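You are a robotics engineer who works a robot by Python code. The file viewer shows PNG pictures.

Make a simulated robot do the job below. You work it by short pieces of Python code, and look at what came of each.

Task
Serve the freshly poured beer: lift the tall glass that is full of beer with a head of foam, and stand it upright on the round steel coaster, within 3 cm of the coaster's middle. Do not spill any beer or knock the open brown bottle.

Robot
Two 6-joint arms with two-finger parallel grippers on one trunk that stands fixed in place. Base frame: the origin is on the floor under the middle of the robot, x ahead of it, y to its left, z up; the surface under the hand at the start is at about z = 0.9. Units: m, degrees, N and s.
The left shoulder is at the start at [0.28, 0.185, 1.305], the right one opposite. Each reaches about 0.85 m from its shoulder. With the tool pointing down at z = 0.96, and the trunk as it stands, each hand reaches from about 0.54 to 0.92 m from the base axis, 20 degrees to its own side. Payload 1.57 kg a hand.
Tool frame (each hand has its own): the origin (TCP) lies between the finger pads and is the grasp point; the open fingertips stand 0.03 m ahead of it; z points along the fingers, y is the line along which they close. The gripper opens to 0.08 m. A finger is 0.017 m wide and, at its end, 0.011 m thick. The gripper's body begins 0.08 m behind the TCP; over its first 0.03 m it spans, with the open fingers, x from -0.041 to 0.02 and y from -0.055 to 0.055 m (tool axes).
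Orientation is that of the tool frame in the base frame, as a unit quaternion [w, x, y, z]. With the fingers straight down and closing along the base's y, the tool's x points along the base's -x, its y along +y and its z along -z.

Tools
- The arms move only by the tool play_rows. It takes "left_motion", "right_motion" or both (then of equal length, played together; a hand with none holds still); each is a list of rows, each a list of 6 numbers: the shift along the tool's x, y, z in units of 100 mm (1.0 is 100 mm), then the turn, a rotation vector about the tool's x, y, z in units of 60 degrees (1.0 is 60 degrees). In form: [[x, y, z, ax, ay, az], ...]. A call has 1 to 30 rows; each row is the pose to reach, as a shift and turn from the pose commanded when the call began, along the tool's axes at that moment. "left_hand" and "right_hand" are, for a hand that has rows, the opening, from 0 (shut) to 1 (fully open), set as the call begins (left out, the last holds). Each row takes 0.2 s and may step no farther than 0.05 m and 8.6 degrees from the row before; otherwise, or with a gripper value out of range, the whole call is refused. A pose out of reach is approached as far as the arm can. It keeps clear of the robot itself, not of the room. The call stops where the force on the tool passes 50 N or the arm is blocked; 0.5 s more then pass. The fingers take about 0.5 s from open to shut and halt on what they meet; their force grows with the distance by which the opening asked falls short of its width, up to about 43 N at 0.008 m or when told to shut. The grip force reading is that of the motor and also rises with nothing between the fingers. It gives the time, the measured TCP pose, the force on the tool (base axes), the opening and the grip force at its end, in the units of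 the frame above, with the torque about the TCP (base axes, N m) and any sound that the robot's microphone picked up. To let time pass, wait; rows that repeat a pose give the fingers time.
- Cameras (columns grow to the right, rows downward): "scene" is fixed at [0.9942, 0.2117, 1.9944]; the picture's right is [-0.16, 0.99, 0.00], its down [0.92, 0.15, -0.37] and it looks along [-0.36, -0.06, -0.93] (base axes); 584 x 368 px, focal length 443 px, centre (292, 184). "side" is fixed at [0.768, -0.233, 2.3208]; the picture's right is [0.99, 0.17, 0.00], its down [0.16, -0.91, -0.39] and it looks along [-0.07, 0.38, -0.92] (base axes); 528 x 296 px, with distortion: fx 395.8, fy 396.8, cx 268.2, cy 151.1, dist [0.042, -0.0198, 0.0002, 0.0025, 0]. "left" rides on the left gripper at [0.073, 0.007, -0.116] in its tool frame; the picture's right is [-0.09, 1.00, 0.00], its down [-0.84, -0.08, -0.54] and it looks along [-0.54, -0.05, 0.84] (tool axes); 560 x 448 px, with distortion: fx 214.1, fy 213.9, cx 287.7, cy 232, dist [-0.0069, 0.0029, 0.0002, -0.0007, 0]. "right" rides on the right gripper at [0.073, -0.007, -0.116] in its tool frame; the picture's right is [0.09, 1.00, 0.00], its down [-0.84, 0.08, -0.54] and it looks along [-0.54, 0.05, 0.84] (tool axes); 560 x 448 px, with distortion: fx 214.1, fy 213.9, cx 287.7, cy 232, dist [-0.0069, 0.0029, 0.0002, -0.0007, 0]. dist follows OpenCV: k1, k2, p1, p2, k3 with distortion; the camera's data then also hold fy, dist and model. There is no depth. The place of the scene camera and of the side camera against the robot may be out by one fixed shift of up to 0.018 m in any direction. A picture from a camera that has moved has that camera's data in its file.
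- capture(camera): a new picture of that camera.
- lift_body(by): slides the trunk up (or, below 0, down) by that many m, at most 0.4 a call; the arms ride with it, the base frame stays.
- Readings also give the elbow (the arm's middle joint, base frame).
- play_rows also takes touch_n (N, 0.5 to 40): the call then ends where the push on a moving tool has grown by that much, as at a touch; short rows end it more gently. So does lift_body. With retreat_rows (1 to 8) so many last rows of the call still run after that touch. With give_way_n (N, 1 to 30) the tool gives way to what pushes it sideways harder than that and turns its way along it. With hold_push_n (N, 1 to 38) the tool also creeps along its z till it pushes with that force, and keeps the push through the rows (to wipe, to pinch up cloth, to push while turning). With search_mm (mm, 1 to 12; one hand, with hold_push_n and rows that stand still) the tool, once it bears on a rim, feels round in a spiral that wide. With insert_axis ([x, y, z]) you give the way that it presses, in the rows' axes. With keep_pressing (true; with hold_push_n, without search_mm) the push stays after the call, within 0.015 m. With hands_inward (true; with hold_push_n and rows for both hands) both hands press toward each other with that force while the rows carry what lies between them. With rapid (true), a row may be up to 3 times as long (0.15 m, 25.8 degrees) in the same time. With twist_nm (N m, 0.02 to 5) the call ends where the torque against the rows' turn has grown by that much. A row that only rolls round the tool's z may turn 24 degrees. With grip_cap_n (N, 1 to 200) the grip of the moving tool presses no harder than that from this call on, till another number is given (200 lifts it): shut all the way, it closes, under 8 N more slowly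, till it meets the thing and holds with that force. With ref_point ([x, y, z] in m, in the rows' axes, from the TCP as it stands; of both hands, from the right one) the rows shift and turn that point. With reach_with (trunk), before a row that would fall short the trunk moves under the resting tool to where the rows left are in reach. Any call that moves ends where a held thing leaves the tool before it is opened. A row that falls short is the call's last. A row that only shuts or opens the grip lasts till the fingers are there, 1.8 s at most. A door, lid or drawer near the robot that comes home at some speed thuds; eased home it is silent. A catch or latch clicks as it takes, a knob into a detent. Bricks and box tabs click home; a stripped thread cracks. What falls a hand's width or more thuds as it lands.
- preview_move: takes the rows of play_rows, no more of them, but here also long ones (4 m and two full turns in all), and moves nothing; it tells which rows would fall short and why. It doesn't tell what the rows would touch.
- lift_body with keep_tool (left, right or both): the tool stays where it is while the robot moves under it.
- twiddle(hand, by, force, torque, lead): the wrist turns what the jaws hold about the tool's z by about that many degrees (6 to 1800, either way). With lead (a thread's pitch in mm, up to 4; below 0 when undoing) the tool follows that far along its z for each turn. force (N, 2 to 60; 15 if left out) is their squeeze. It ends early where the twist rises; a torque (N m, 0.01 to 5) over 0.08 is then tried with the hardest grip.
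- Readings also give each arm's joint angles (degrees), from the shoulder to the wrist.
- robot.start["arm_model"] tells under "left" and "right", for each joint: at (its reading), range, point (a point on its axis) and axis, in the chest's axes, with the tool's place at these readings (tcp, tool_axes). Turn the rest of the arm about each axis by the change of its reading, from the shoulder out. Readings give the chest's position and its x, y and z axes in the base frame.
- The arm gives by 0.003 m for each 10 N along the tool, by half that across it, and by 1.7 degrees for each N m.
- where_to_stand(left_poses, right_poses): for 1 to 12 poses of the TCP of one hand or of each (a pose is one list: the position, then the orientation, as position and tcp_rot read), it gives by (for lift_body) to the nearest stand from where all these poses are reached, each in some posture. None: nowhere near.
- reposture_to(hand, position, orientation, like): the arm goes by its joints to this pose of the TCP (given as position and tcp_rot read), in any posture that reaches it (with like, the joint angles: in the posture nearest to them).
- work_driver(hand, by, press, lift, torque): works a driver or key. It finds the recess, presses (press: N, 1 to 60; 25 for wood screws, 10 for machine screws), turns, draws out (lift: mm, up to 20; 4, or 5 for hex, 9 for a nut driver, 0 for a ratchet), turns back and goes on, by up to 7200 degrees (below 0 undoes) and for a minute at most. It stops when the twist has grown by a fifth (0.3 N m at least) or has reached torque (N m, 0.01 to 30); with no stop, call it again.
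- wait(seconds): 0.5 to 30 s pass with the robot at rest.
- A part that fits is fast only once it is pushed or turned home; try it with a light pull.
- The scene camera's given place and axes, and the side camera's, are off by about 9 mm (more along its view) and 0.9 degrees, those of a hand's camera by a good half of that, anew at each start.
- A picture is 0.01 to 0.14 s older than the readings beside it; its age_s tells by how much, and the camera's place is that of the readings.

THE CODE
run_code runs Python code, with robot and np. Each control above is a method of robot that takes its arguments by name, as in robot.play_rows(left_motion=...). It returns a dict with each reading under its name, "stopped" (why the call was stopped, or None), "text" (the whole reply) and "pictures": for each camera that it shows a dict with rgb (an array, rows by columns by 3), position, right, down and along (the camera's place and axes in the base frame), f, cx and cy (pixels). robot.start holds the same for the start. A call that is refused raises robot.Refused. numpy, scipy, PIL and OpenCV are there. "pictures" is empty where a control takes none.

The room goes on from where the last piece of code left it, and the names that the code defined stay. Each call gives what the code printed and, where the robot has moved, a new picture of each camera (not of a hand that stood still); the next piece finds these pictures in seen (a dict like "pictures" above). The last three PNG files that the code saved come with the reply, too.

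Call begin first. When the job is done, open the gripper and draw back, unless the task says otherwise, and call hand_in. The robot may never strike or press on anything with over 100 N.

Request:
begin()

```text
The code runs in /workdir/runs/start0.
clock: 0.0
left_position: [0.5062, 0.319, 1.3936]
left_tcp_rot: [0.0, 0.001, 1.0, 0.0]
left_contact_force: [0.5, 0.1, -0.3]
left_torque: [0.0, -0.03, 0.0]
left_finger_gap: 0.0799
left_grip_force: 0.0
left_joint angles: [30.6, -11.4, 0.0, 111.2, 0.0, 80.2, -30.6]
left_elbow: [0.2557, 0.1681, 1.6333]
right_position: [0.6016, -0.0904, 1.4883]
right_tcp_rot: [0.0, 0.0, 1.0, 0.0]
right_contact_force: [-0.7, 0.4, 0.4]
right_torque: [0.01, 0.02, -0.03]
right_finger_gap: 0.0801
right_grip_force: 0.2
right_joint angles: [-16.3, 3.2, 0.0, 77.6, 0.0, 99.2, 16.3]
right_elbow: [0.3323, -0.17, 1.63]
trunk travel left (down, up): [-0.9, 0.09]
chest position: [0.2803, -0.0008, 1.3047]
chest axes: [[1.0, -0.0002, -0.0001], [0.0002, 1.0, 0.0], [0.0001, 0.0, 1.0]]
at 0 s; pictures: scene, right, left, side
```

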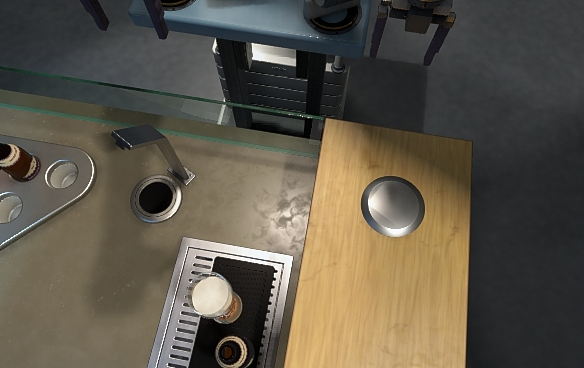

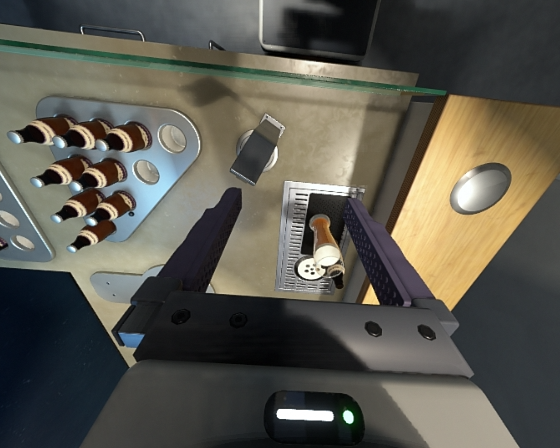

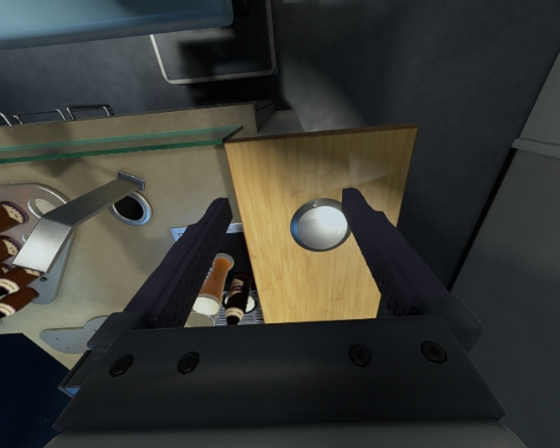

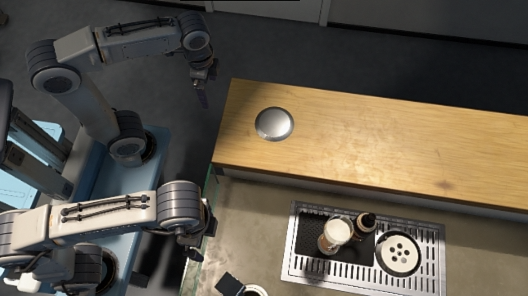

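```python
import cv2
from PIL import Image
st=robot.start
print(st.keys())
for k,v in st['pictures'].items():
    print(k,{a:(b if a!='rgb' else b.shape) for a,b in v.items()})
print(st['arm_model'])
def big(p,name,box=None,s=3):
    im=Image.fromarray(p['rgb'])
    if box: im=im.crop(box)
    im=im.resize((int(im.width*s),int(im.height*s)),Image.LANCZOS); im.save(name)
P=st['pictures']
big(P['scene'],'a.png',s=2.5);big(P['side'],'b.png',s=3);big(P['right'],'c.png',s=2.5)
```

```text
dict_keys(['stopped', 'text', 'clock', 'left_position', 'left_tcp_rot', 'left_contact_force', 'left_torque', 'left_finger_gap', 'left_grip_force', 'left_joint angles', 'left_elbow', 'right_position', 'right_tcp_rot', 'right_contact_force', 'right_torque', 'right_finger_gap', 'right_grip_force', 'right_joint angles', 'right_elbow', 'trunk travel left (down, up)', 'chest position', 'chest axes', 'pictures', 'arm_model'])
scene {'position': array([0.9942, 0.2117, 1.9944]), 'right': array([-0.164 ,  0.9865,  0.    ]), 'down': array([ 0.9177,  0.1525, -0.3668]), 'along': array([-0.3618, -0.0601, -0.9303]), 'f': 443.0, 'cx': 292.0, 'cy': 184.0, 'age_s': 0.047, 'rgb': (368, 584, 3)}
right {'position': array([ 0.5276, -0.0969,  1.604 ]), 'right': array([-9.020e-02,  9.959e-01,  6.000e-04]), 'down': array([0.837 , 0.0755, 0.542 ]), 'along': array([ 0.5397,  0.0493, -0.8404]), 'f': 214.1, 'cx': 287.7, 'cy': 232.0, 'fy': 213.9, 'dist': array([-0.0069,  0.0029,  0.0002, -0.0007,  0.    ]), 'model': 'radial', 'age_s': 0.02, 'rgb': (448, 560, 3)}
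left {'position': array([0.4338, 0.3258, 1.5106]), 'right': array([9.240e-02, 9.957e-01, 1.000e-04]), 'down': array([ 0.8374, -0.0778,  0.5411]), 'along': array([ 0.5387, -0.0498, -0.841 ]), 'f': 214.1, 'cx': 287.7, 'cy': 232.0, 'fy': 213.9, 'dist': array([-0.0069,  0.0029,  0.0002, -0.0007,  0.    ]), 'model': 'radial', 'age_s': 0.032, 'rgb': (448, 560, 3)}
side {'position': array([ 0.768 , -0.233 ,  2.3208]), 'right': array([0.9853, 0.1708, 0.    ]), 'down': array([ 0.1572, -0.9071, -0.3904]), 'along': array([-0.0667,  0.3847, -0.9206]), 'f': 395.8, 'cx': 268.2, 'cy': 151.1, 'fy': 396.8, 'dist': array([ 0.042 , -0.0198,  0.0002,  0.0025,  0.    ]), 'model': 'radial', 'age_s': 0.039, 'rgb': (296, 528, 3)}
{'left': {'at': [30.61, -11.38, 0.0, 111.22, -0.01, 80.16, -30.62], 'range': [[-112.0, 112.0], [-18.0, 155.0], [0.0, 0.0], [2.0, 147.0], [-164.0, 164.0], [-115.0, 115.0], [-172.0, 172.0]], 'point': [[-0.0001, 0.185, -0.0999], [-0.0001, 0.185, 0.0001], [-0.0168, 0.1751, 0.0968], [-0.026, 0.1697, 0.3293], [0.0583, 0.2195, 0.3483], [0.2264, 0.319, 0.3145], [0.2264, 0.319, 0.2445]], 'axis': [[-0.0001, 0.0, 1.0], [-0.5092, 0.8607, 0.0], [0.0, 0.0, 0.0], [-0.5092, 0.8607, 0.0], [-0.848, -0.5017, 0.1708], [-0.5092, 0.8607, 0.0001], [0.0, -0.0001, 1.0]], 'slides': [False, False, False, False, False, False, False], 'tcp': [0.2264, 0.319, 0.0895], 'tool_axes': [[-1.0, 0.0002, 0.0], [0.0002, 1.0, 0.0001], [0.0, 0.0001, -1.0]]}, 'right': {'at': [-16.34, 3.18, 0.0, 77.62, -0.01, 99.19, 16.34], 'range': [[-112.0, 112.0], [-18.0, 155.0], [0.0, 0.0], [2.0, 147.0], [-164.0, 164.0], [-115.0, 115.0], [-172.0, 172.0]], 'point': [[-0.0001, -0.185, -0.0999], [-0.0001, -0.185, 0.0001], [0.0051, -0.1835, 0.0985], [0.0514, -0.1699, 0.3262], [0.1343, -0.1456, 0.3762], [0.322, -0.0906, 0.4079],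 [0.322, -0.0906, 0.3379]], 'axis': [[0.0001, 0.0, -1.0], [-0.2813, 0.9596, 0.0], [0.0, 0.0, 0.0], [-0.2813, 0.9596, 0.0], [0.9473, 0.2777, 0.1599], [-0.2813, 0.9596, -0.0001], [0.0002, -0.0001, -1.0]], 'slides': [False, False, False, False, False, False, False], 'tcp': [0.322, -0.0906, 0.1829], 'tool_axes': [[-1.0, 0.0001, -0.0002], [0.0001, 1.0, -0.0001], [0.0002, -0.0001, -1.0]]}}
at 0 s; pictures: a.png, b.png, c.png
```

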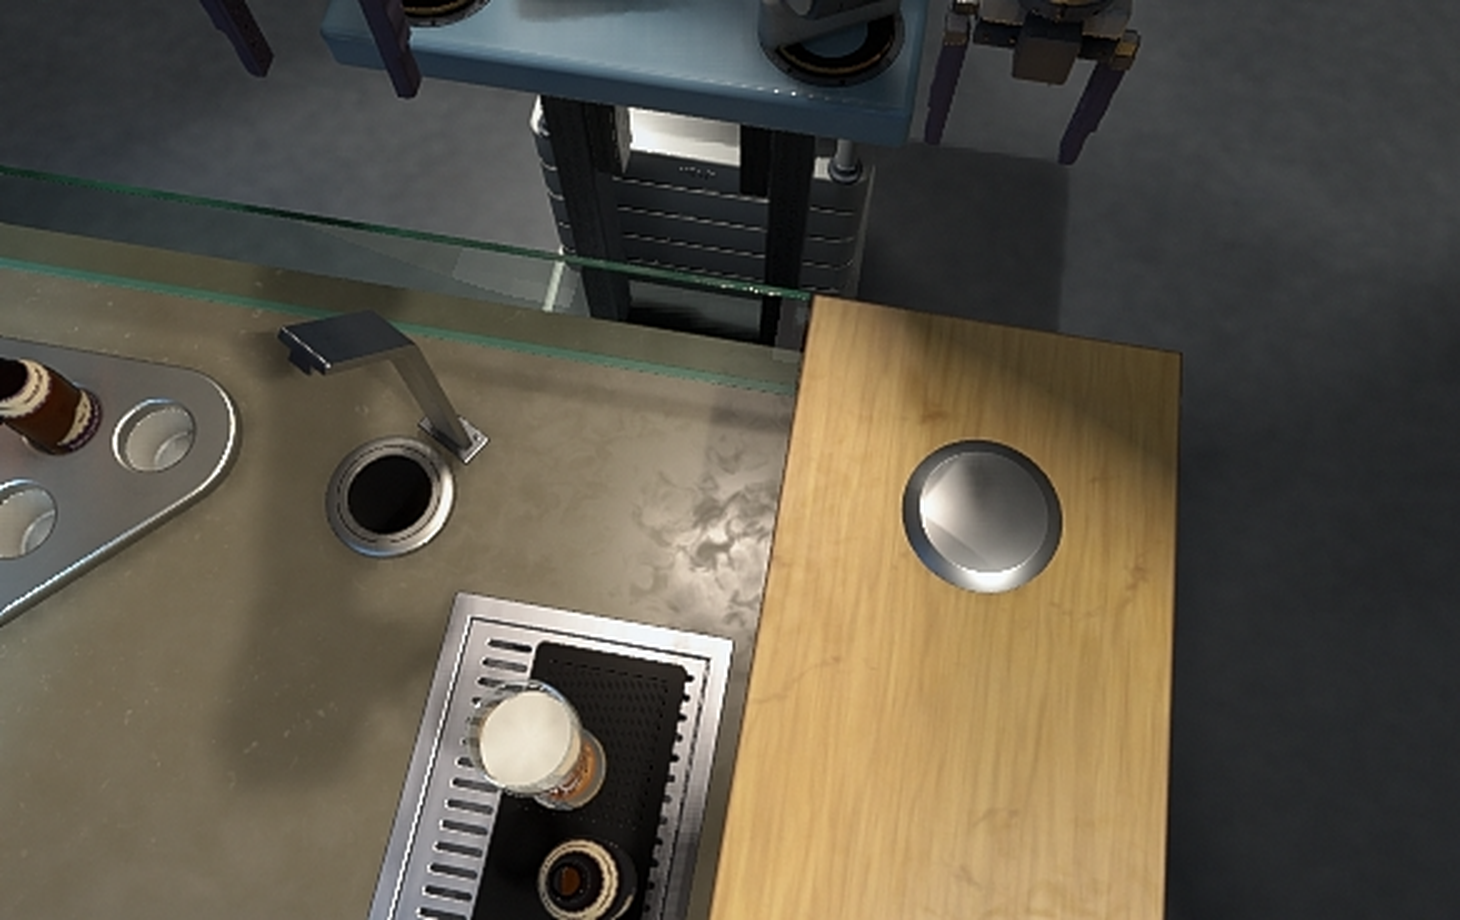

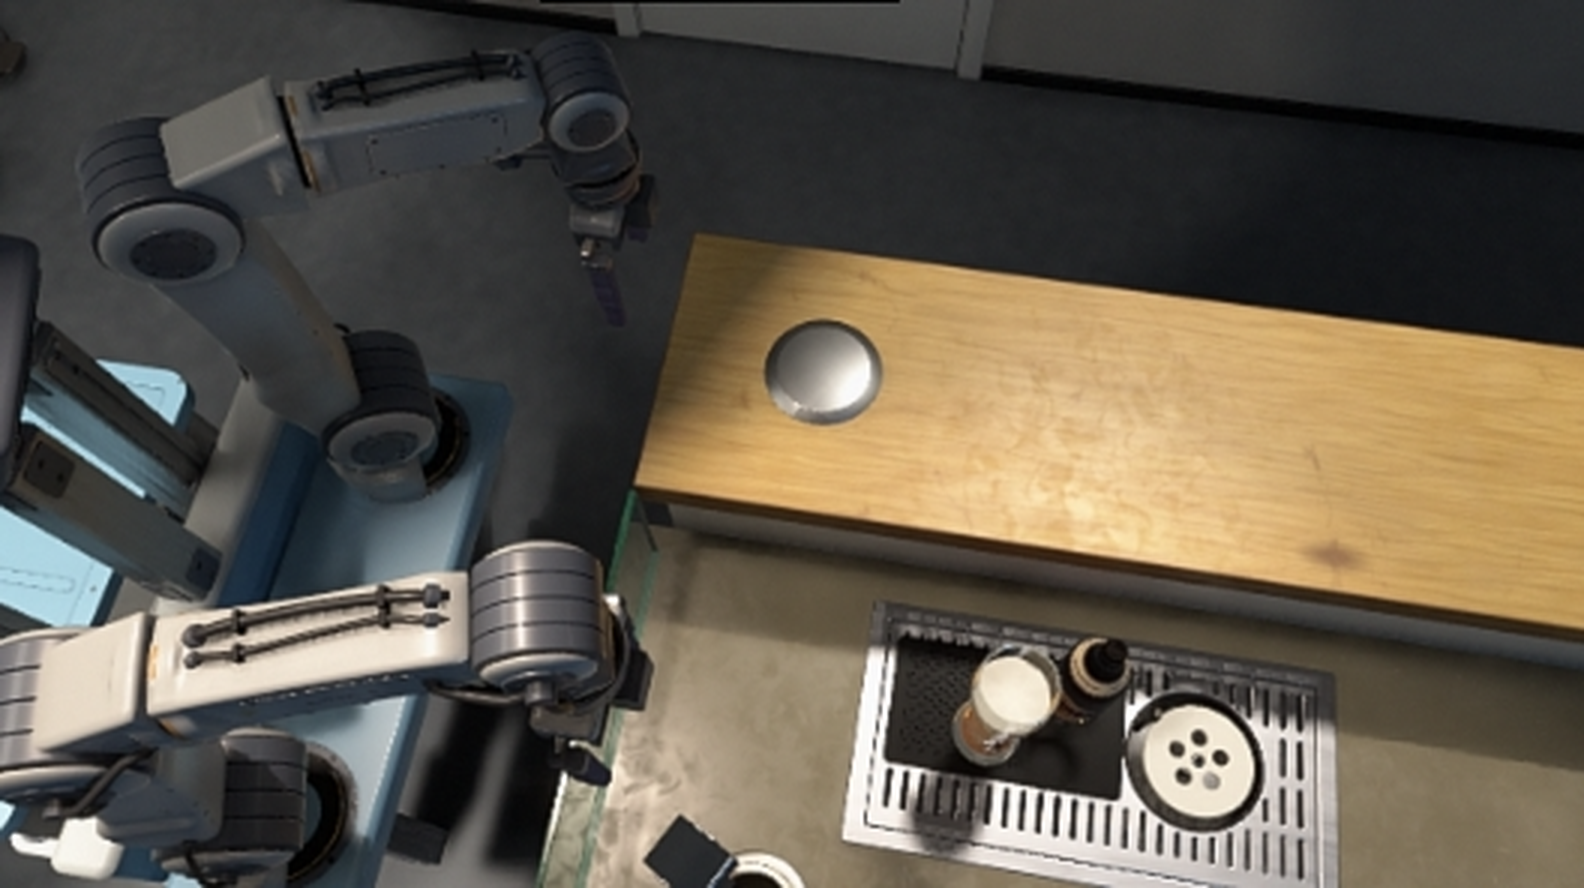

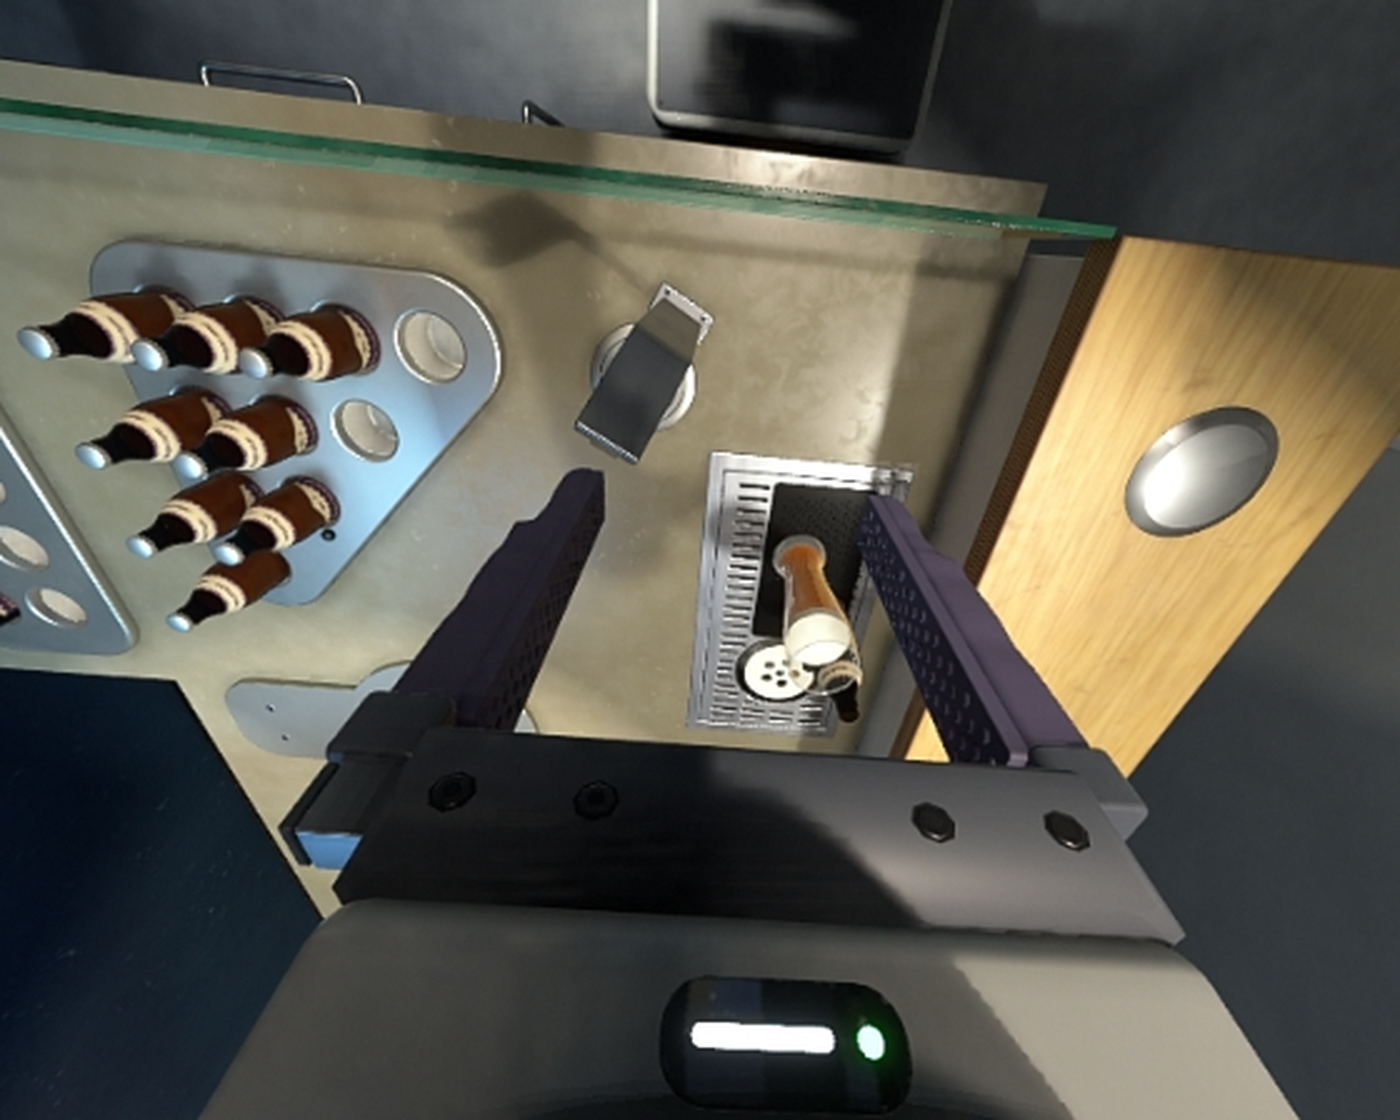

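```python
def ray(p,u,v):
    fx=p['f']; fy=p.get('fy',fx)
    if 'dist' in p:
        K=np.array([[fx,0,p['cx']],[0,fy,p['cy']],[0,0,1.]])
        x,y=cv2.undistortPoints(np.array([[[u,v]]],float),K,np.array(p['dist'],float))[0,0]
    else: x,y=(u-p['cx'])/fx,(v-p['cy'])/fy
    d=np.array(p['along'])+x*np.array(p['right'])+y*np.array(p['down'])
    return np.array(p['position']),d/np.linalg.norm(d)
def proj(p,X):
    X=np.atleast_2d(X)-p['position']
    c=np.stack([X@p['right'],X@p['down'],X@p['along']],1)
    fx=p['f']; fy=p.get('fy',fx)
    K=np.array([[fx,0,p['cx']],[0,fy,p['cy']],[0,0,1.]])
    return cv2.projectPoints(c,np.zeros(3),np.zeros(3),K,np.array(p.get('dist',np.zeros(5)),float))[0][:,0]
def tri(obs):
    A=np.zeros((3,3));b=np.zeros(3);rs=[]
    for p,u,v in obs:
        o,d=ray(p,u,v);M=np.eye(3)-np.outer(d,d);A+=M;b+=M@o;rs.append((o,M))
    X=np.linalg.solve(A,b)
    return X.round(4),[round(float(np.linalg.norm(M@(X-o))),4) for o,M in rs]
def onz(p,u,v,z):
    o,d=ray(p,u,v);return (o+d*(z-o[2])/d[2]).round(4)
from PIL import ImageDraw
def zoom(p,name,box,s=6,grid=10,pts=None):
    im=Image.fromarray(p['rgb']).crop(box)
    im=im.resize((int(im.width*s),int(im.height*s)),Image.BICUBIC)
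    d=ImageDraw.Draw(im)
    if grid:
        for u in range((box[0]//grid+1)*grid,box[2],grid):
            x=(u-box[0]+.5)*s; d.line([(x,0),(x,8)],fill=(255,255,0)); d.text((x+2,8),str(u),fill=(255,255,0))
        for v in range((box[1]//grid+1)*grid,box[3],grid):
            y=(v-box[1]+.5)*s; d.line([(0,y),(8,y)],fill=(255,255,0)); d.text((10,y-4),str(v),fill=(255,255,0))
    if pts is not None:
        for u,v in pts:
            x=(u-box[0]+.5)*s;y=(v-box[1]+.5)*s; d.ellipse([x-1.5,y-1.5,x+1.5,y+1.5],fill=(255,0,0))
    im.save(name)
zoom(P['scene'],'a.png',(150,230,310,368),7)
zoom(P['right'],'b.png',(270,170,400,300),8)
zoom(P['left'],'c.png',(150,190,370,340),6)
print('coaster',tri([(P['scene'],392.5,206),(P['side'],274,123.5),(P['right'],480.5,188.5),(P['left'],321,224)]))
print('corner',tri([(P['scene'],325,118),(P['side'],212,163),(P['right'],448,94),(P['left'],224,142)]))
print('corner2',tri([(P['scene'],472.5,141),(P['side'],232,78),(P['left'],417,127)]))
print('tray',tri([(P['scene'],182.5,237),(P['side'],281,280),(P['right'],284,181),(P['left'],170,228)]))
print('foam',tri([(P['scene'],211.5,296),(P['side'],337,231),(P['right'],327,256),(P['left'],207,306)]))
```

```text
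coaster (array([0.6738, 0.3727, 1.1222]), [0.0057, 0.0094, 0.0037, 0.0045])
corner (array([0.4961, 0.2046, 1.1194]), [0.0108, 0.0133, 0.0041, 0.0075])
corner2 (array([0.4991, 0.5265, 1.1285]), [0.0052, 0.0091, 0.0044])
tray (array([ 0.7719, -0.0972,  0.9134]), [0.014, 0.0179, 0.0104, 0.0065])
foam (array([0.9176, 0.0478, 1.1163]), [0.0123, 0.0134, 0.007, 0.0045])
at 0 s; pictures: a.png, b.png, c.png
```

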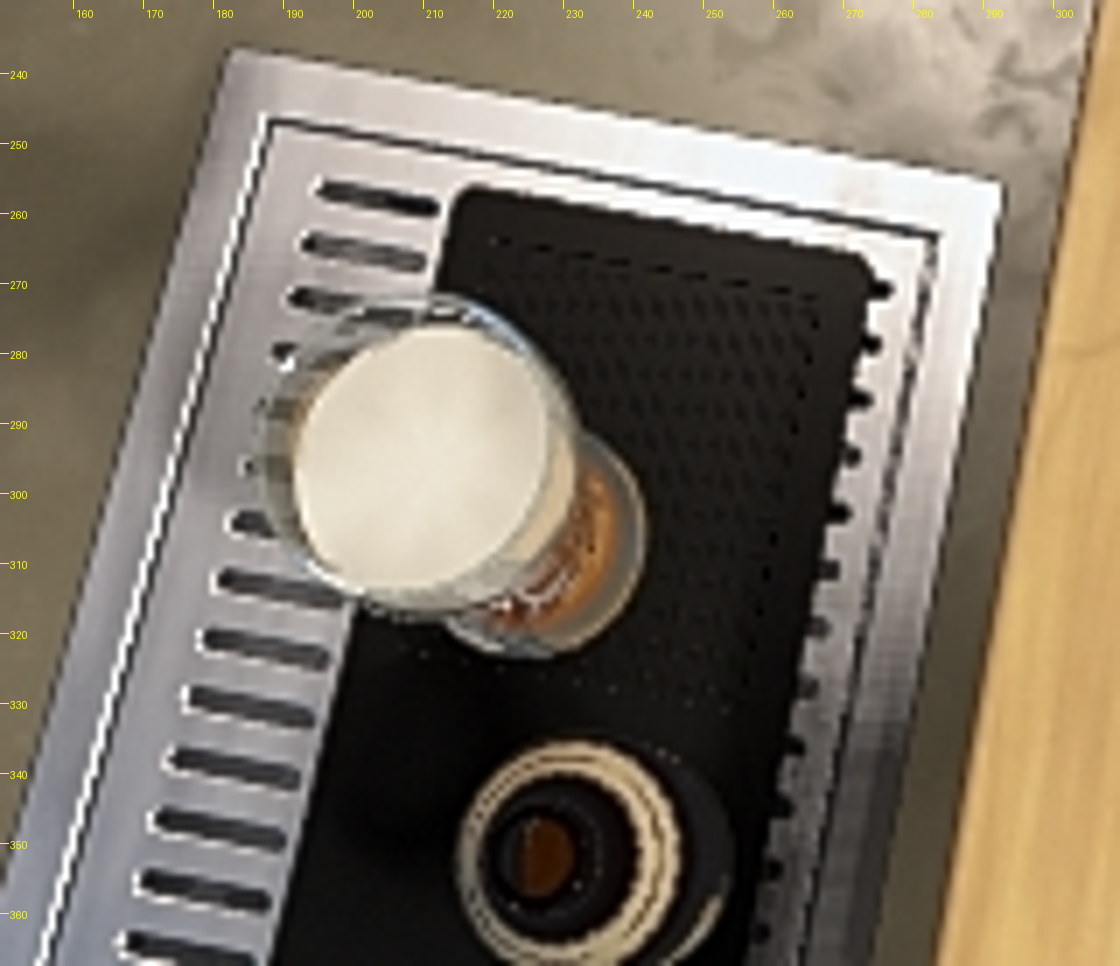

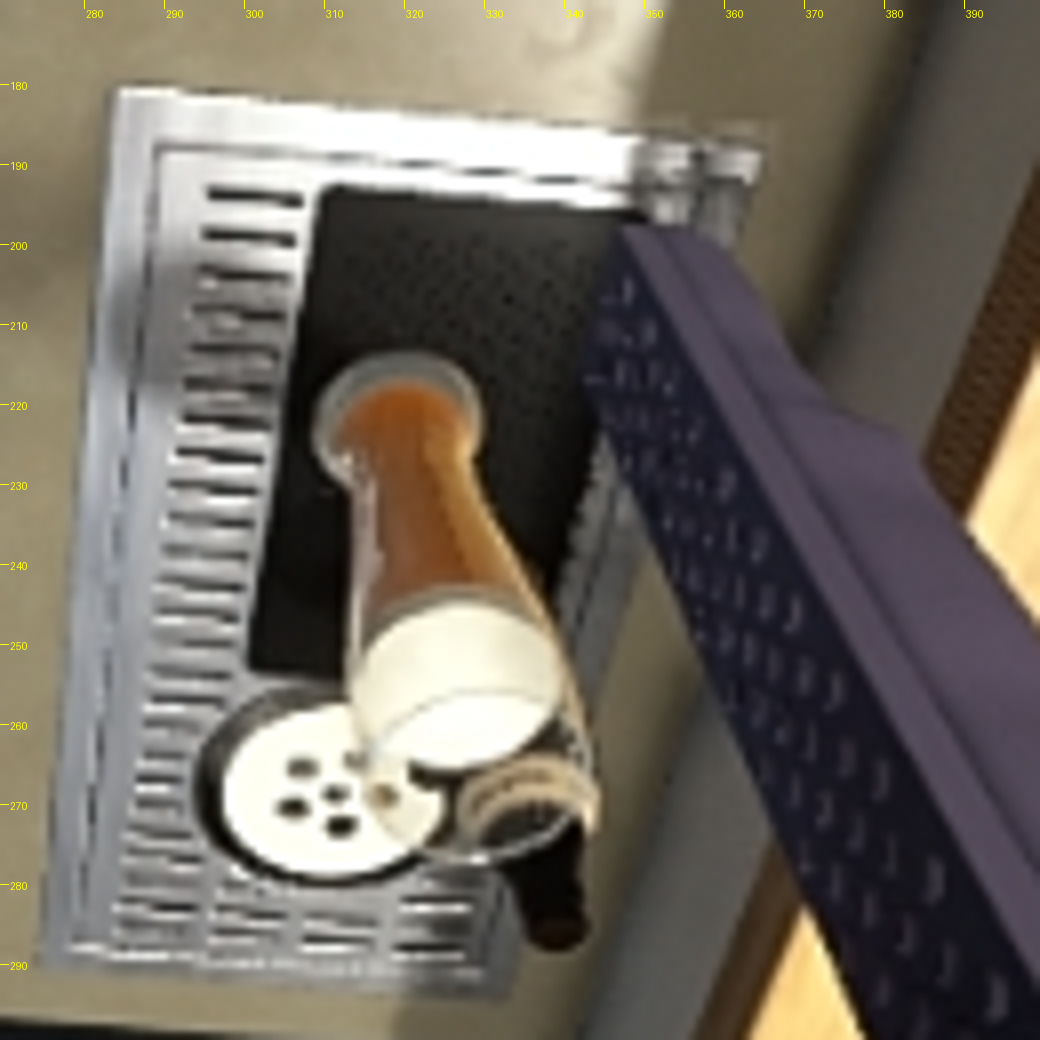

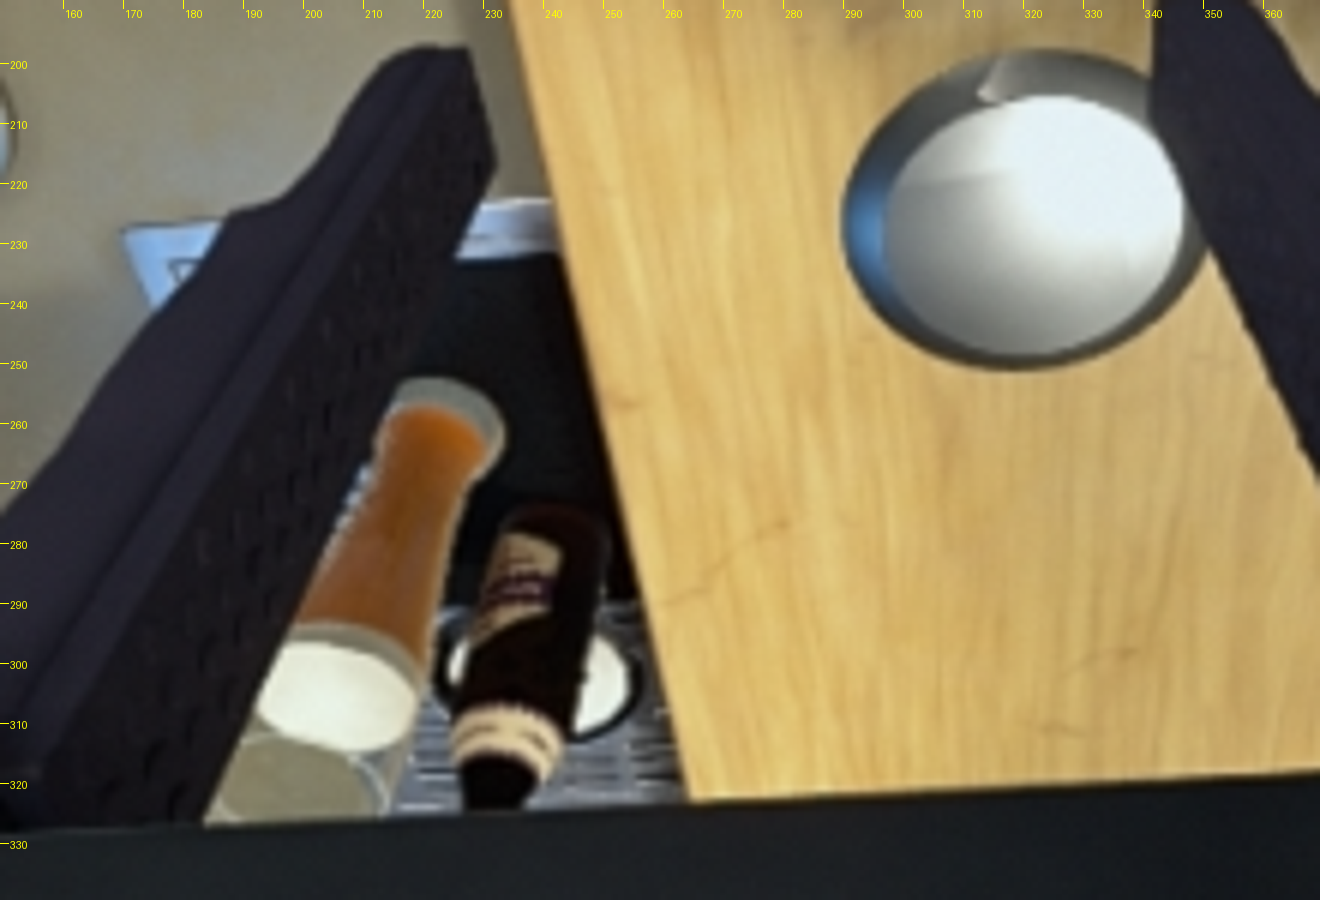

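```python
from scipy.spatial.transform import Rotation as Rot
from scipy.optimize import least_squares
zoom(P['scene'],'a.png',(90,100,220,240),7)
zoom(P['right'],'b.png',(210,100,310,200),8)
zoom(P['left'],'c.png',(0,120,250,300),5)
print('base',tri([(P['scene'],225,306),(P['side'],328.5,244),(P['right'],319,223),(P['left'],222.5,261)]))
print('base',tri([(P['right'],319,223),(P['left'],222.5,261)]))
print('rim',tri([(P['scene'],207,294.5),(P['right'],329,266.5),(P['left'],199,321)]))
print('bottle top',tri([(P['scene'],227.5,352),(P['side'],369.5,219),(P['right'],339,285)]))
AM=st['arm_model']
def fk(h,q,chest=np.array([0.2803,-0.0008,1.3047])):
    m=AM[h];R=np.eye(3);t=np.zeros(3);pts=[]
    for i in range(7):
        p=np.array(m['point'][i]);a=np.array(m['axis'][i])
        pts.append(R@p+t+chest)
        if np.linalg.norm(a)<.5: continue
        Ri=Rot.from_rotvec(a/np.linalg.norm(a)*np.radians(q[i]-m['at'][i])).as_matrix()
        t=t+R@(p-Ri@p);R=R@Ri
    return R@np.array(m['tcp'])+t+chest,R@np.array(m['tool_axes']).T,np.array(pts)
def ik(h,p,R,q0,chest=np.array([0.2803,-0.0008,1.3047])):
    idx=[0,1,3,4,5,6];rg=np.array(AM[h]['range'])[idx]
    def f(x):
        q=np.zeros(7);q[idx]=x;pp,RR,_=fk(h,q,chest)
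        return np.r_[pp-p,0.2*Rot.from_matrix(RR@R.T).as_rotvec()]
    s=least_squares(f,np.clip(np.array(q0,float)[idx],rg[:,0]+.1,rg[:,1]-.1),bounds=(rg[:,0],rg[:,1]))
    q=np.zeros(7);q[idx]=s.x;return q,np.linalg.norm(s.fun)
def RT(yaw,pitch):
    # tool z heading yaw, pitched down by pitch (90 = straight down), camera below
    y=np.radians(yaw);p=np.radians(pitch)
    z=np.array([np.cos(y)*np.cos(p),np.sin(y)*np.cos(p),-np.sin(p)]);yy=np.array([-np.sin(y),np.cos(y),0])
    return np.stack([np.cross(yy,z),yy,z],1)
np.set_printoptions(precision=4,suppress=True,linewidth=160)
for h in ['right','left']:
  for p,yaws in [((0.92,0.045,1.04),[-15,0,10,20]),((0.80,0.045,1.04),[0,10]),((0.92,0.045,1.30),[0,10,20]),((0.674,0.373,1.26),[20,40,55,70])]:
    for yaw in yaws:
      for pit in [0,15]:
        q,e=ik(h,np.array(p),RT(yaw,pit),[0,40,0,100,0,-40,0])
        pts=fk(h,q)[2]
        print(h,p,yaw,pit,q.round(0),round(e,4),'elbow',pts[3],'wrist',pts[5])
```

```text
base (array([0.9167, 0.0451, 0.9245]), [0.012, 0.0163, 0.0092, 0.0052])
base (array([0.9077, 0.0516, 0.9314]), [0.0025, 0.0025])
rim (array([0.9108, 0.0463, 1.1663]), [0.006, 0.0044, 0.0021])
bottle top (array([1.0087, 0.098 , 1.1416]), [0.007, 0.0116, 0.0082])
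right (0.92, 0.045, 1.04) -15 0 [-34.  90.   0.  58.  54. -70. -25.] 0.0 elbow [ 0.5514 -0.0003  1.2694] wrist [0.7027 0.1032 1.04  ]
right (0.92, 0.045, 1.04) -15 15 [-34.  80.   0.  67.  61. -56. -29.] 0.0 elbow [ 0.5545 -0.0026  1.3246] wrist [0.7101 0.1012 1.0983]
right (0.92, 0.045, 1.04) 0 0 [-29.  85.   0.  72.  31. -70. -11.] 0.0 elbow [ 0.5689 -0.0252  1.2957] wrist [0.695 0.045 1.04 ]
right (0.92, 0.045, 1.04) 0 15 [-29.  76.   0.  79.  35. -54. -14.] 0.0 elbow [ 0.5677 -0.0287  1.3483] wrist [0.7027 0.045  1.0983]
right (0.92, 0.045, 1.04) 10 0 [-25.  84.   0.  77.  15. -71.  -5.] 0.0 elbow [ 0.5806 -0.0481  1.3035] wrist [0.6984 0.0059 1.04  ]
right (0.92, 0.045, 1.04) 10 15 [-24.  75.   0.  83.  17. -54.  -7.] 0.0 elbow [ 0.5776 -0.051   1.3558] wrist [0.706  0.0072 1.0983]
right (0.92, 0.045, 1.04) 20 0 [-20.  84.   0.  78.  -0. -72.   0.] 0.0 elbow [ 0.5912 -0.0741  1.3058] wrist [ 0.7086 -0.032   1.04  ]
right (0.92, 0.045, 1.04) 20 15 [-20.  75.   0.  85.  -0. -54.   0.] 0.0 elbow [ 0.5872 -0.0755  1.3581] wrist [ 0.7158 -0.0294  1.0983]
right (0.8, 0.045, 1.04) 0 0 [-38.  79.   0.  99.  38. -89.  -1.] 0.0 elbow [0.5396 0.0173 1.3302] wrist [0.575 0.045 1.04 ]
right (0.8, 0.045, 1.04) 0 15 [-37.  70.   0. 105.  38. -71.  -3.] 0.0 elbow [0.5349 0.0086 1.3857] wrist [0.5827 0.045  1.0983]
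right (0.8, 0.045, 1.04) 10 0 [-33.  79.   0. 103.  23. -92.   1.] 0.0 elbow [ 0.5572 -0.0077  1.3325] wrist [0.5784 0.0059 1.04  ]
right (0.8, 0.045, 1.04) 10 15 [-32.  69.   0. 110.  22. -74.  -1.] 0.0 elbow [ 0.5505 -0.0152  1.3888] wrist [0.586  0.0072 1.0983]
right (0.92, 0.045, 1.3) 0 0 [-29.  47.   0.  94.  36. -57. -21.] 0.0 elbow [ 0.5106 -0.0576  1.5041] wrist [0.695 0.045 1.3  ]
right (0.92, 0.045, 1.3) 0 15 [-29.  41.   0.  91.  50. -37. -36.] 0.0 elbow [ 0.4932 -0.0694  1.5291] wrist [0.7027 0.045  1.3583]
right (0.92, 0.045, 1.3) 10 0 [-25.  45.   0.  98.  18. -55. -11.] 0.0 elbow [ 0.514  -0.0786  1.5123] wrist [0.6984 0.0059 1.3   ]
right (0.92, 0.045, 1.3) 10 15 [-24.  39.   0.  95.  27. -32. -20.] 0.0 elbow [ 0.4941 -0.0888  1.5373] wrist [0.706  0.0072 1.3583]
right (0.92, 0.045, 1.3) 20 0 [-20.  44.   0. 100.  -0. -54.   0.] 0.0 elbow [ 0.5203 -0.0996  1.5149] wrist [ 0.7086 -0.032   1.3   ]
right (0.92, 0.045, 1.3) 20 15 [-20.  38.   0.  97.  -0. -30.   0.] 0.0 elbow [ 0.4987 -0.1073  1.5399] wrist [ 0.7158 -0.0294  1.3583]
right (0.674, 0.373, 1.26) 20 0 [-69.  57.   0.  81.  57. -64. -34.] 0.0 elbow [0.3846 0.09   1.4541] wrist [0.4626 0.296  1.26  ]
right (0.674, 0.373, 1.26) 20 15 [-69.  51.   0.  80.  73. -49. -48.] 0.0 elbow [0.3814 0.0729 1.4838] wrist [0.4698 0.2986 1.3183]
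right (0.674, 0.373, 1.26) 40 0 [-62.  51.   0.  95.  26. -59. -14.] 0.0 elbow [0.4115 0.0598 1.4828] wrist [0.5017 0.2284 1.26  ]
right (0.674, 0.373, 1.26) 40 15 [-62.  45.   0.  94.  35. -38. -23.] 0.0 elbow [0.4027 0.04   1.5128] wrist [0.5075 0.2333 1.3183]
right (0.674, 0.373, 1.26) 55 0 [-55.  50.   0.  98.  -0. -58.   0.] 0.0 elbow [0.4387 0.0384 1.4888] wrist [0.545  0.1887 1.26  ]
right (0.674, 0.373, 1.26) 55 15 [-55.  43.   0.  97.  -0. -35.   0.] 0.0 elbow [0.4256 0.0199 1.5188] wrist [0.5494 0.195  1.3183]
right (0.674, 0.373, 1.26) 70 0 [-48.  51.   0.  95. -26. -59.  14.] 0.0 elbow [0.468  0.0201 1.4825] wrist [0.5971 0.1616 1.26  ]
right (0.674, 0.373, 1.26) 70 15 [-48.  45.   0.  93. -36. -38.  24.] 0.0 elbow [0.4523 0.0052 1.5125] wrist [0.5997 0.1688 1.3183]
left (0.92, 0.045, 1.04) -15 0 [-11.  82.   0.  85.  -4. -77.   1.] 0.0 elbow [0.6047 0.122  1.3162] wrist [0.7027 0.1033 1.04  ]
left (0.92, 0.045, 1.04) -15 15 [-11.  73.   0.  92.  -5. -59.   1.] 0.0 elbow [0.5986 0.1228 1.369 ] wrist [0.7101 0.1013 1.0982]
left (0.92, 0.045, 1.04) 0 0 [-19.  82.   0.  83.  19. -76.  -5.] 0.0 elbow [0.5935 0.0791 1.3134] wrist [0.695 0.045 1.04 ]
left (0.92, 0.045, 1.04) 0 15 [-18.  73.   0.  90.  21. -59.  -6.] 0.0 elbow [0.5887 0.0826 1.3662] wrist [0.7027 0.045  1.0982]
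left (0.92, 0.045, 1.04) 10 0 [-23.  84.   0.  78.  34. -75. -10.] 0.0 elbow [0.5843 0.0546 1.3061] wrist [0.6984 0.006  1.04  ]
left (0.92, 0.045, 1.04) 10 15 [-23.  74.   0.  85.  38. -58. -13.] 0.0 elbow [0.5813 0.0591 1.359 ] wrist [0.706  0.0073 1.0982]
left (0.92, 0.045, 1.04) 20 0 [-27.  86.   0.  70.  49. -74. -18.] 0.0 elbow [0.5751 0.0354 1.2927] wrist [ 0.7086 -0.0319  1.04  ]
left (0.92, 0.045, 1.04) 20 15 [-26.  77.   0.  78.  55. -59. -21.] 0.0 elbow [0.5747 0.0398 1.3463] wrist [ 0.7158 -0.0293  1.0982]
left (0.8, 0.045, 1.04) 0 0 [-25.  79.   0. 109.  25. -97.   3.] 0.0 elbow [0.578  0.0436 1.3336] wrist [0.575 0.045 1.04 ]
left (0.8, 0.045, 1.04) 0 15 [-25.  69.   0. 116.  24. -79.   2.] 0.0 elbow [0.57   0.0508 1.3915] wrist [0.5827 0.045  1.0982]
left (0.8, 0.045, 1.04) 10 0 [-31.  79.   0. 104.  41. -93.   2.] 0.0 elbow [0.5629 0.0152 1.3331] wrist [0.5784 0.006  1.04  ]
left (0.8, 0.045, 1.04) 10 15 [-30.  69.   0. 111.  40. -75.   0.] 0.0 elbow [0.5567 0.0242 1.3899] wrist [0.586  0.0073 1.0982]
left (0.92, 0.045, 1.3) 0 0 [-19.  42.   0. 104.  22. -59. -12.] 0.0 elbow [0.5149 0.1054 1.5239] wrist [0.695 0.045 1.3  ]
left (0.92, 0.045, 1.3) 0 15 [-18.  36.   0. 102.  31. -36. -21.] 0.0 elbow [0.4912 0.1147 1.5496] wrist [0.7027 0.045  1.3582]
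left (0.92, 0.045, 1.3) 10 0 [-23.  44.   0. 100.  39. -61. -22.] 0.0 elbow [0.5147 0.0842 1.5153] wrist [0.6984 0.006  1.3   ]
left (0.92, 0.045, 1.3) 10 15 [-23.  38.   0.  97.  53. -41. -35.] 0.0 elbow [0.4938 0.0954 1.541 ] wrist [0.706  0.0073 1.3582]
left (0.92, 0.045, 1.3) 20 0 [-27.  47.   0.  93.  54. -64. -31.] 0.0 elbow [0.5176 0.0644 1.5012] wrist [ 0.7086 -0.0319  1.3   ]
left (0.92, 0.045, 1.3) 20 15 [-26.  42.   0.  90.  70. -48. -46.] 0.0 elbow [0.5    0.0764 1.527 ] wrist [ 0.7158 -0.0293  1.3582]
left (0.674, 0.373, 1.26) 20 0 [ 34.  39.   0. 147. -16. -98.  -2.] 0.0265 elbow [0.4743 0.3132 1.5393] wrist [0.4798 0.3168 1.2457]
left (0.674, 0.373, 1.26) 20 15 [ 33.  19.   0. 147. -16. -59.   4.] 0.0226 elbow [0.3987 0.2598 1.604 ] wrist [0.4873 0.3162 1.3298]
left (0.674, 0.373, 1.26) 40 0 [ 10.  37.   0. 147.  33. -94.   2.] 0.0142 elbow [0.5016 0.2215 1.5474] wrist [0.5184 0.2244 1.2543]
left (0.674, 0.373, 1.26) 40 15 [ 11.  21.   0. 147.  33. -64.  -7.] 0.0116 elbow [0.4267 0.2126 1.5998] wrist [0.5218 0.2311 1.3226]
left (0.674, 0.373, 1.26) 55 0 [  1.  36.   0. 143.  54. -89.  -1.] 0.0 elbow [0.5015 0.1879 1.5504] wrist [0.5449 0.1887 1.26  ]
left (0.674, 0.373, 1.26) 55 15 [  2.  23.   0. 142.  57. -67. -12.] 0.0 elbow [0.4436 0.1907 1.5921] wrist [0.5493 0.195  1.3182]
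left (0.674, 0.373, 1.26) 70 0 [ -4.  38.   0. 132.  74. -87. -10.] 0.0 elbow [0.5112 0.1677 1.5407] wrist [0.597  0.1616 1.26  ]
left (0.674, 0.373, 1.26) 70 15 [ -3.  28.   0. 132.  79. -70. -21.] 0.0 elbow [0.4647 0.1753 1.5789] wrist [0.5996 0.1688 1.3182]
at 0 s; pictures: a.png, b.png, c.png
```

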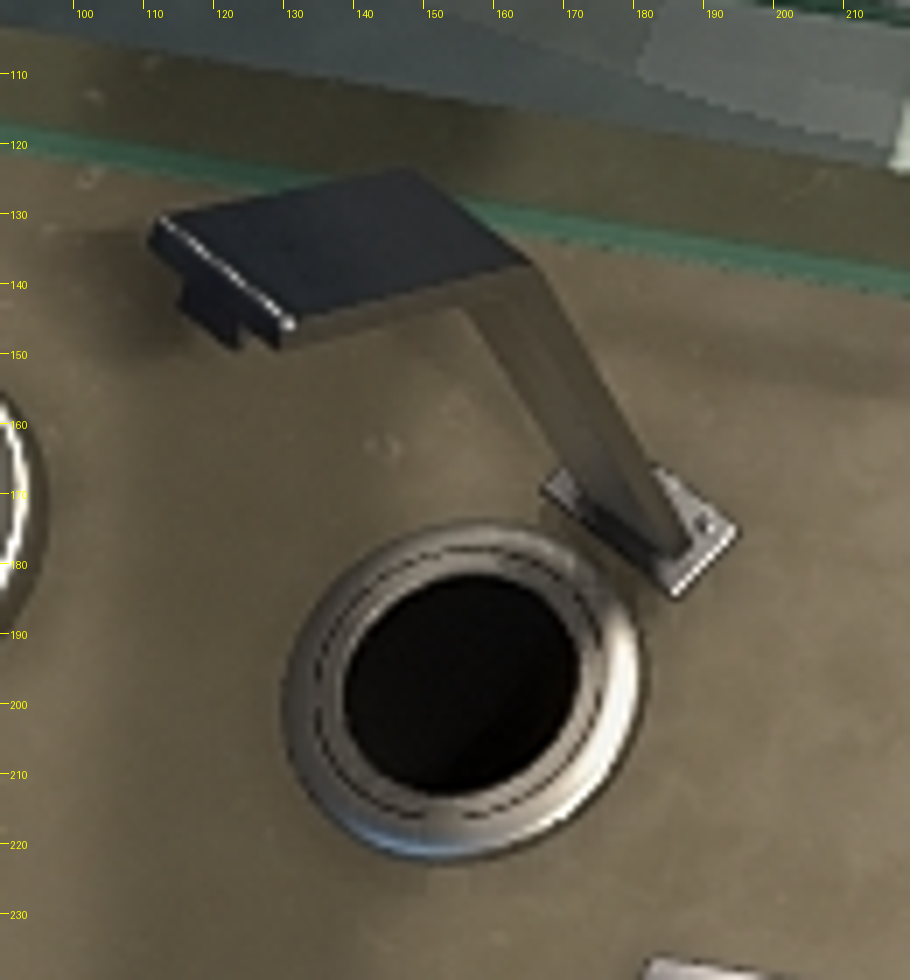

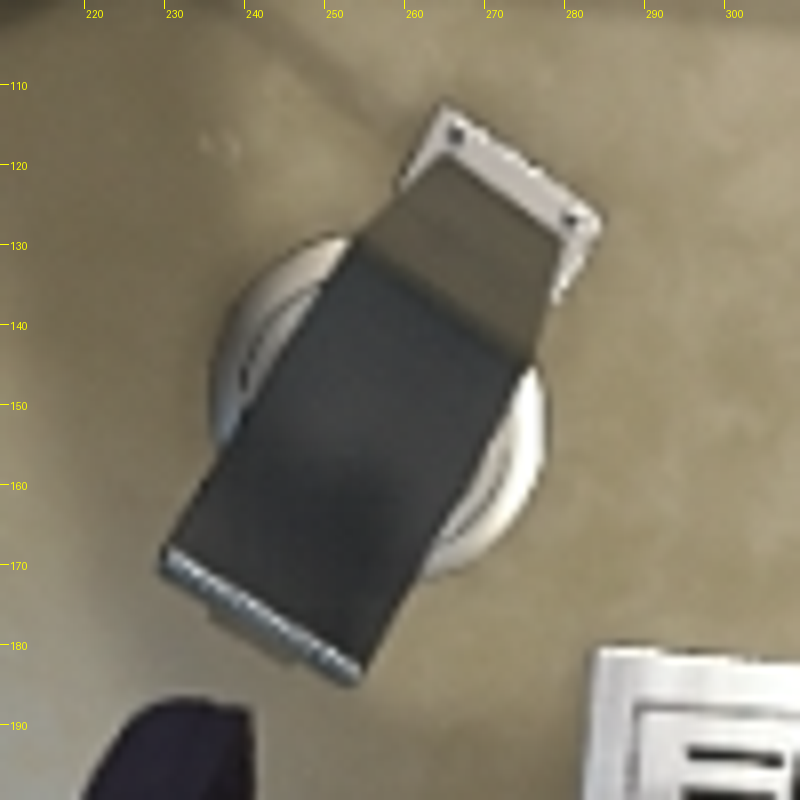

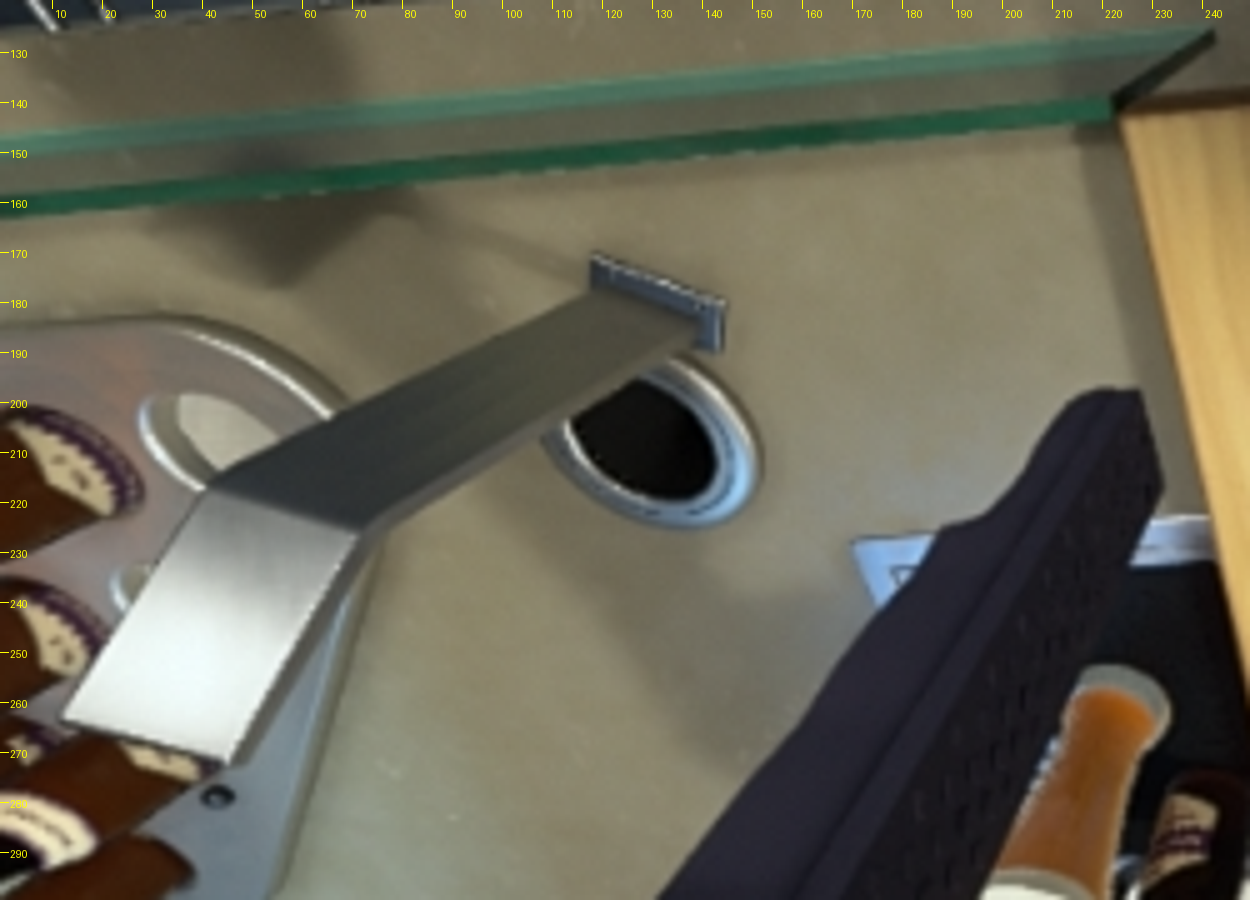

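```python
print('op tip1',tri([(P['scene'],112.5,131),(P['right'],230.5,168.5),(P['left'],12,263.5)]))
print('op tip2',tri([(P['scene'],131,146),(P['right'],254.5,184),(P['left'],45,272)]))
print('op bend1',tri([(P['scene'],147,124),(P['right'],253.5,130),(P['left'],41,217)]))
print('op bend2',tri([(P['scene'],165,137),(P['right'],276,145),(P['left'],72,225)]))
print('op base',tri([(P['scene'],195,175.5),(P['right'],285,127),(P['left'],144.5,180)]))
# screen top edge: planes through two cameras
def plane(p,a,b):
    o,d1=ray(p,*a);_,d2=ray(p,*b);n=np.cross(d1,d2);n/=np.linalg.norm(n);return n,n@o
pl=[plane(P['scene'],(0,68.5),(322,118)),plane(P['left'],(2,161.5),(220,141.5))]
for y in [-0.2,0,0.2]:
    A=np.array([[n[0],n[2]] for n,c in pl]);b=np.array([c-n[1]*y for n,c in pl]);print(y,np.linalg.solve(A,b))
print('counter edge',[onz(P['side'],u,v,1.12) for u,v in [(212,163),(400,191),(527,209)]],[onz(P['scene'],u,v,1.12) for u,v in [(325,118),(284,367)]])
```

```text
op tip1 (array([ 0.6448, -0.1944,  1.2216]), [0.0095, 0.0069, 0.0052])
op tip2 (array([ 0.6698, -0.1505,  1.2215]), [0.0083, 0.006, 0.0052])
op bend1 (array([ 0.587 , -0.1617,  1.1575]), [0.0094, 0.0064, 0.0052])
op bend2 (array([ 0.6101, -0.1168,  1.1561]), [0.0088, 0.0059, 0.0055])
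op base (array([ 0.6012, -0.1009,  0.927 ]), [0.01, 0.0066, 0.0071])
-0.2 [0.4858 1.1275]
0 [0.4875 1.1271]
0.2 [0.4892 1.1266]
counter edge [array([0.5079, 0.1962, 1.12  ]), array([1.1118, 0.2057, 1.12  ]), array([1.4908, 0.2149, 1.12  ])] [array([0.4842, 0.2024, 1.12  ]), array([1.0106, 0.1996, 1.12  ])]
at 0 s; pictures: none, as the robot has not moved
```

```python
def q2R(q): return Rot.from_quat([q[1],q[2],q[3],q[0]]).as_matrix()
def R2q(R): x=Rot.from_matrix(R).as_quat(); return [x[3],x[0],x[1],x[2]]
cmd={h:(np.array(st[h+'_position']),q2R(st[h+'_tcp_rot'])) for h in ['left','right']}
def torow(h,p,R):
    p0,R0=cmd[h]
    return list(map(float,np.r_[R0.T@(p-p0)/0.1,np.degrees(Rot.from_matrix(R0.T@R).as_rotvec())/60]))
def ease(n):
    t=np.arange(1,n+1)/n; return 0.5-0.5*np.cos(np.pi*t)
def line(h,p,R,n):
    p0,R0=cmd[h];rv=Rot.from_matrix(R0.T@R).as_rotvec()
    return [(p0+(np.array(p)-p0)*s,R0@Rot.from_rotvec(rv*s).as_matrix()) for s in ease(n)]
def show(r,h):
    R=q2R(r[h+'_tcp_rot']);z=R[:,2]
    print('stopped',r['stopped'],'| t',r['clock'],'|',h,np.array(r[h+'_position']),'yaw %.1f pitch %.1f roll %.1f'%(np.degrees(np.arctan2(-R[0,1],R[1,1])),np.degrees(np.arcsin(np.clip(-z[2],-1,1))),np.degrees(np.arcsin(R[2,1]))),
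      'F',r[h+'_contact_force'],'T',r[h+'_torque'],'gap',r[h+'_finger_gap'],'grip',r[h+'_grip_force'],'q',r[h+'_joint angles'],'elbow',r[h+'_elbow'],'chest',r.get('chest position'))
def play(h,poses,preview=False,**kw):
    rows=[torow(h,p,R) for p,R in poses]
    if preview:
        r=robot.preview_move(**{h+'_motion':rows});print(r['text']);return r
    r=robot.play_rows(**{h+'_motion':rows},**kw)
    if r['stopped'] is None: cmd[h]=(np.array(poses[-1][0]),poses[-1][1])
    else: cmd[h]=(np.array(r[h+'_position']),q2R(r[h+'_tcp_rot'])); print(r['text'])
    show(r,h);return r
pl_=line('left',(0.33,0.53,1.42),RT(-20,90),14)
play('left',pl_,preview=True)
pr_=line('right',(0.76,0.045,1.33),RT(0,50),18)
play('right',pr_,preview=True)
```

```text
every row is in reach
every row is in reach
at 0 s; pictures: scene, side
```

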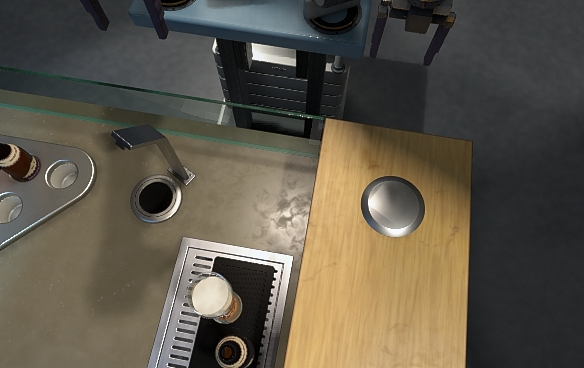

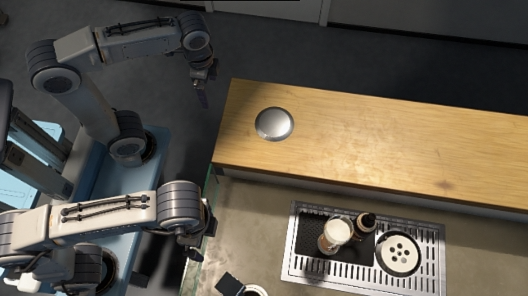

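```python
r=play('left',pl_)
r=play('right',pr_)
```

```text
stopped None | t 3.3 | left [0.329  0.531  1.4198] yaw -19.9 pitch 89.6 roll -0.2 F [0.0, 0.2, -0.2] T [0.04, 0.02, 0.0] gap 0.0799 grip 0.1 q [82.1, 3.6, 0.0, 90.4, 0.3, 86.1, -102.0] elbow [0.2886, 0.2359, 1.6295] chest [0.2802, -0.0007, 1.3047]
stopped None | t 7.3 | right [0.7594 0.0451 1.3282] yaw -0.2 pitch 50.2 roll 0.2 F [0.7, -0.2, -0.3] T [0.03, -0.01, 0.0] gap 0.0801 grip 0.0 q [-34.3, 17.6, 0.0, 100.5, -40.0, 34.1, 62.8] elbow [0.3917, -0.1105, 1.6075] chest [0.2803, -0.0007, 1.3047]
at 7 s; pictures: scene, right, left, side
```

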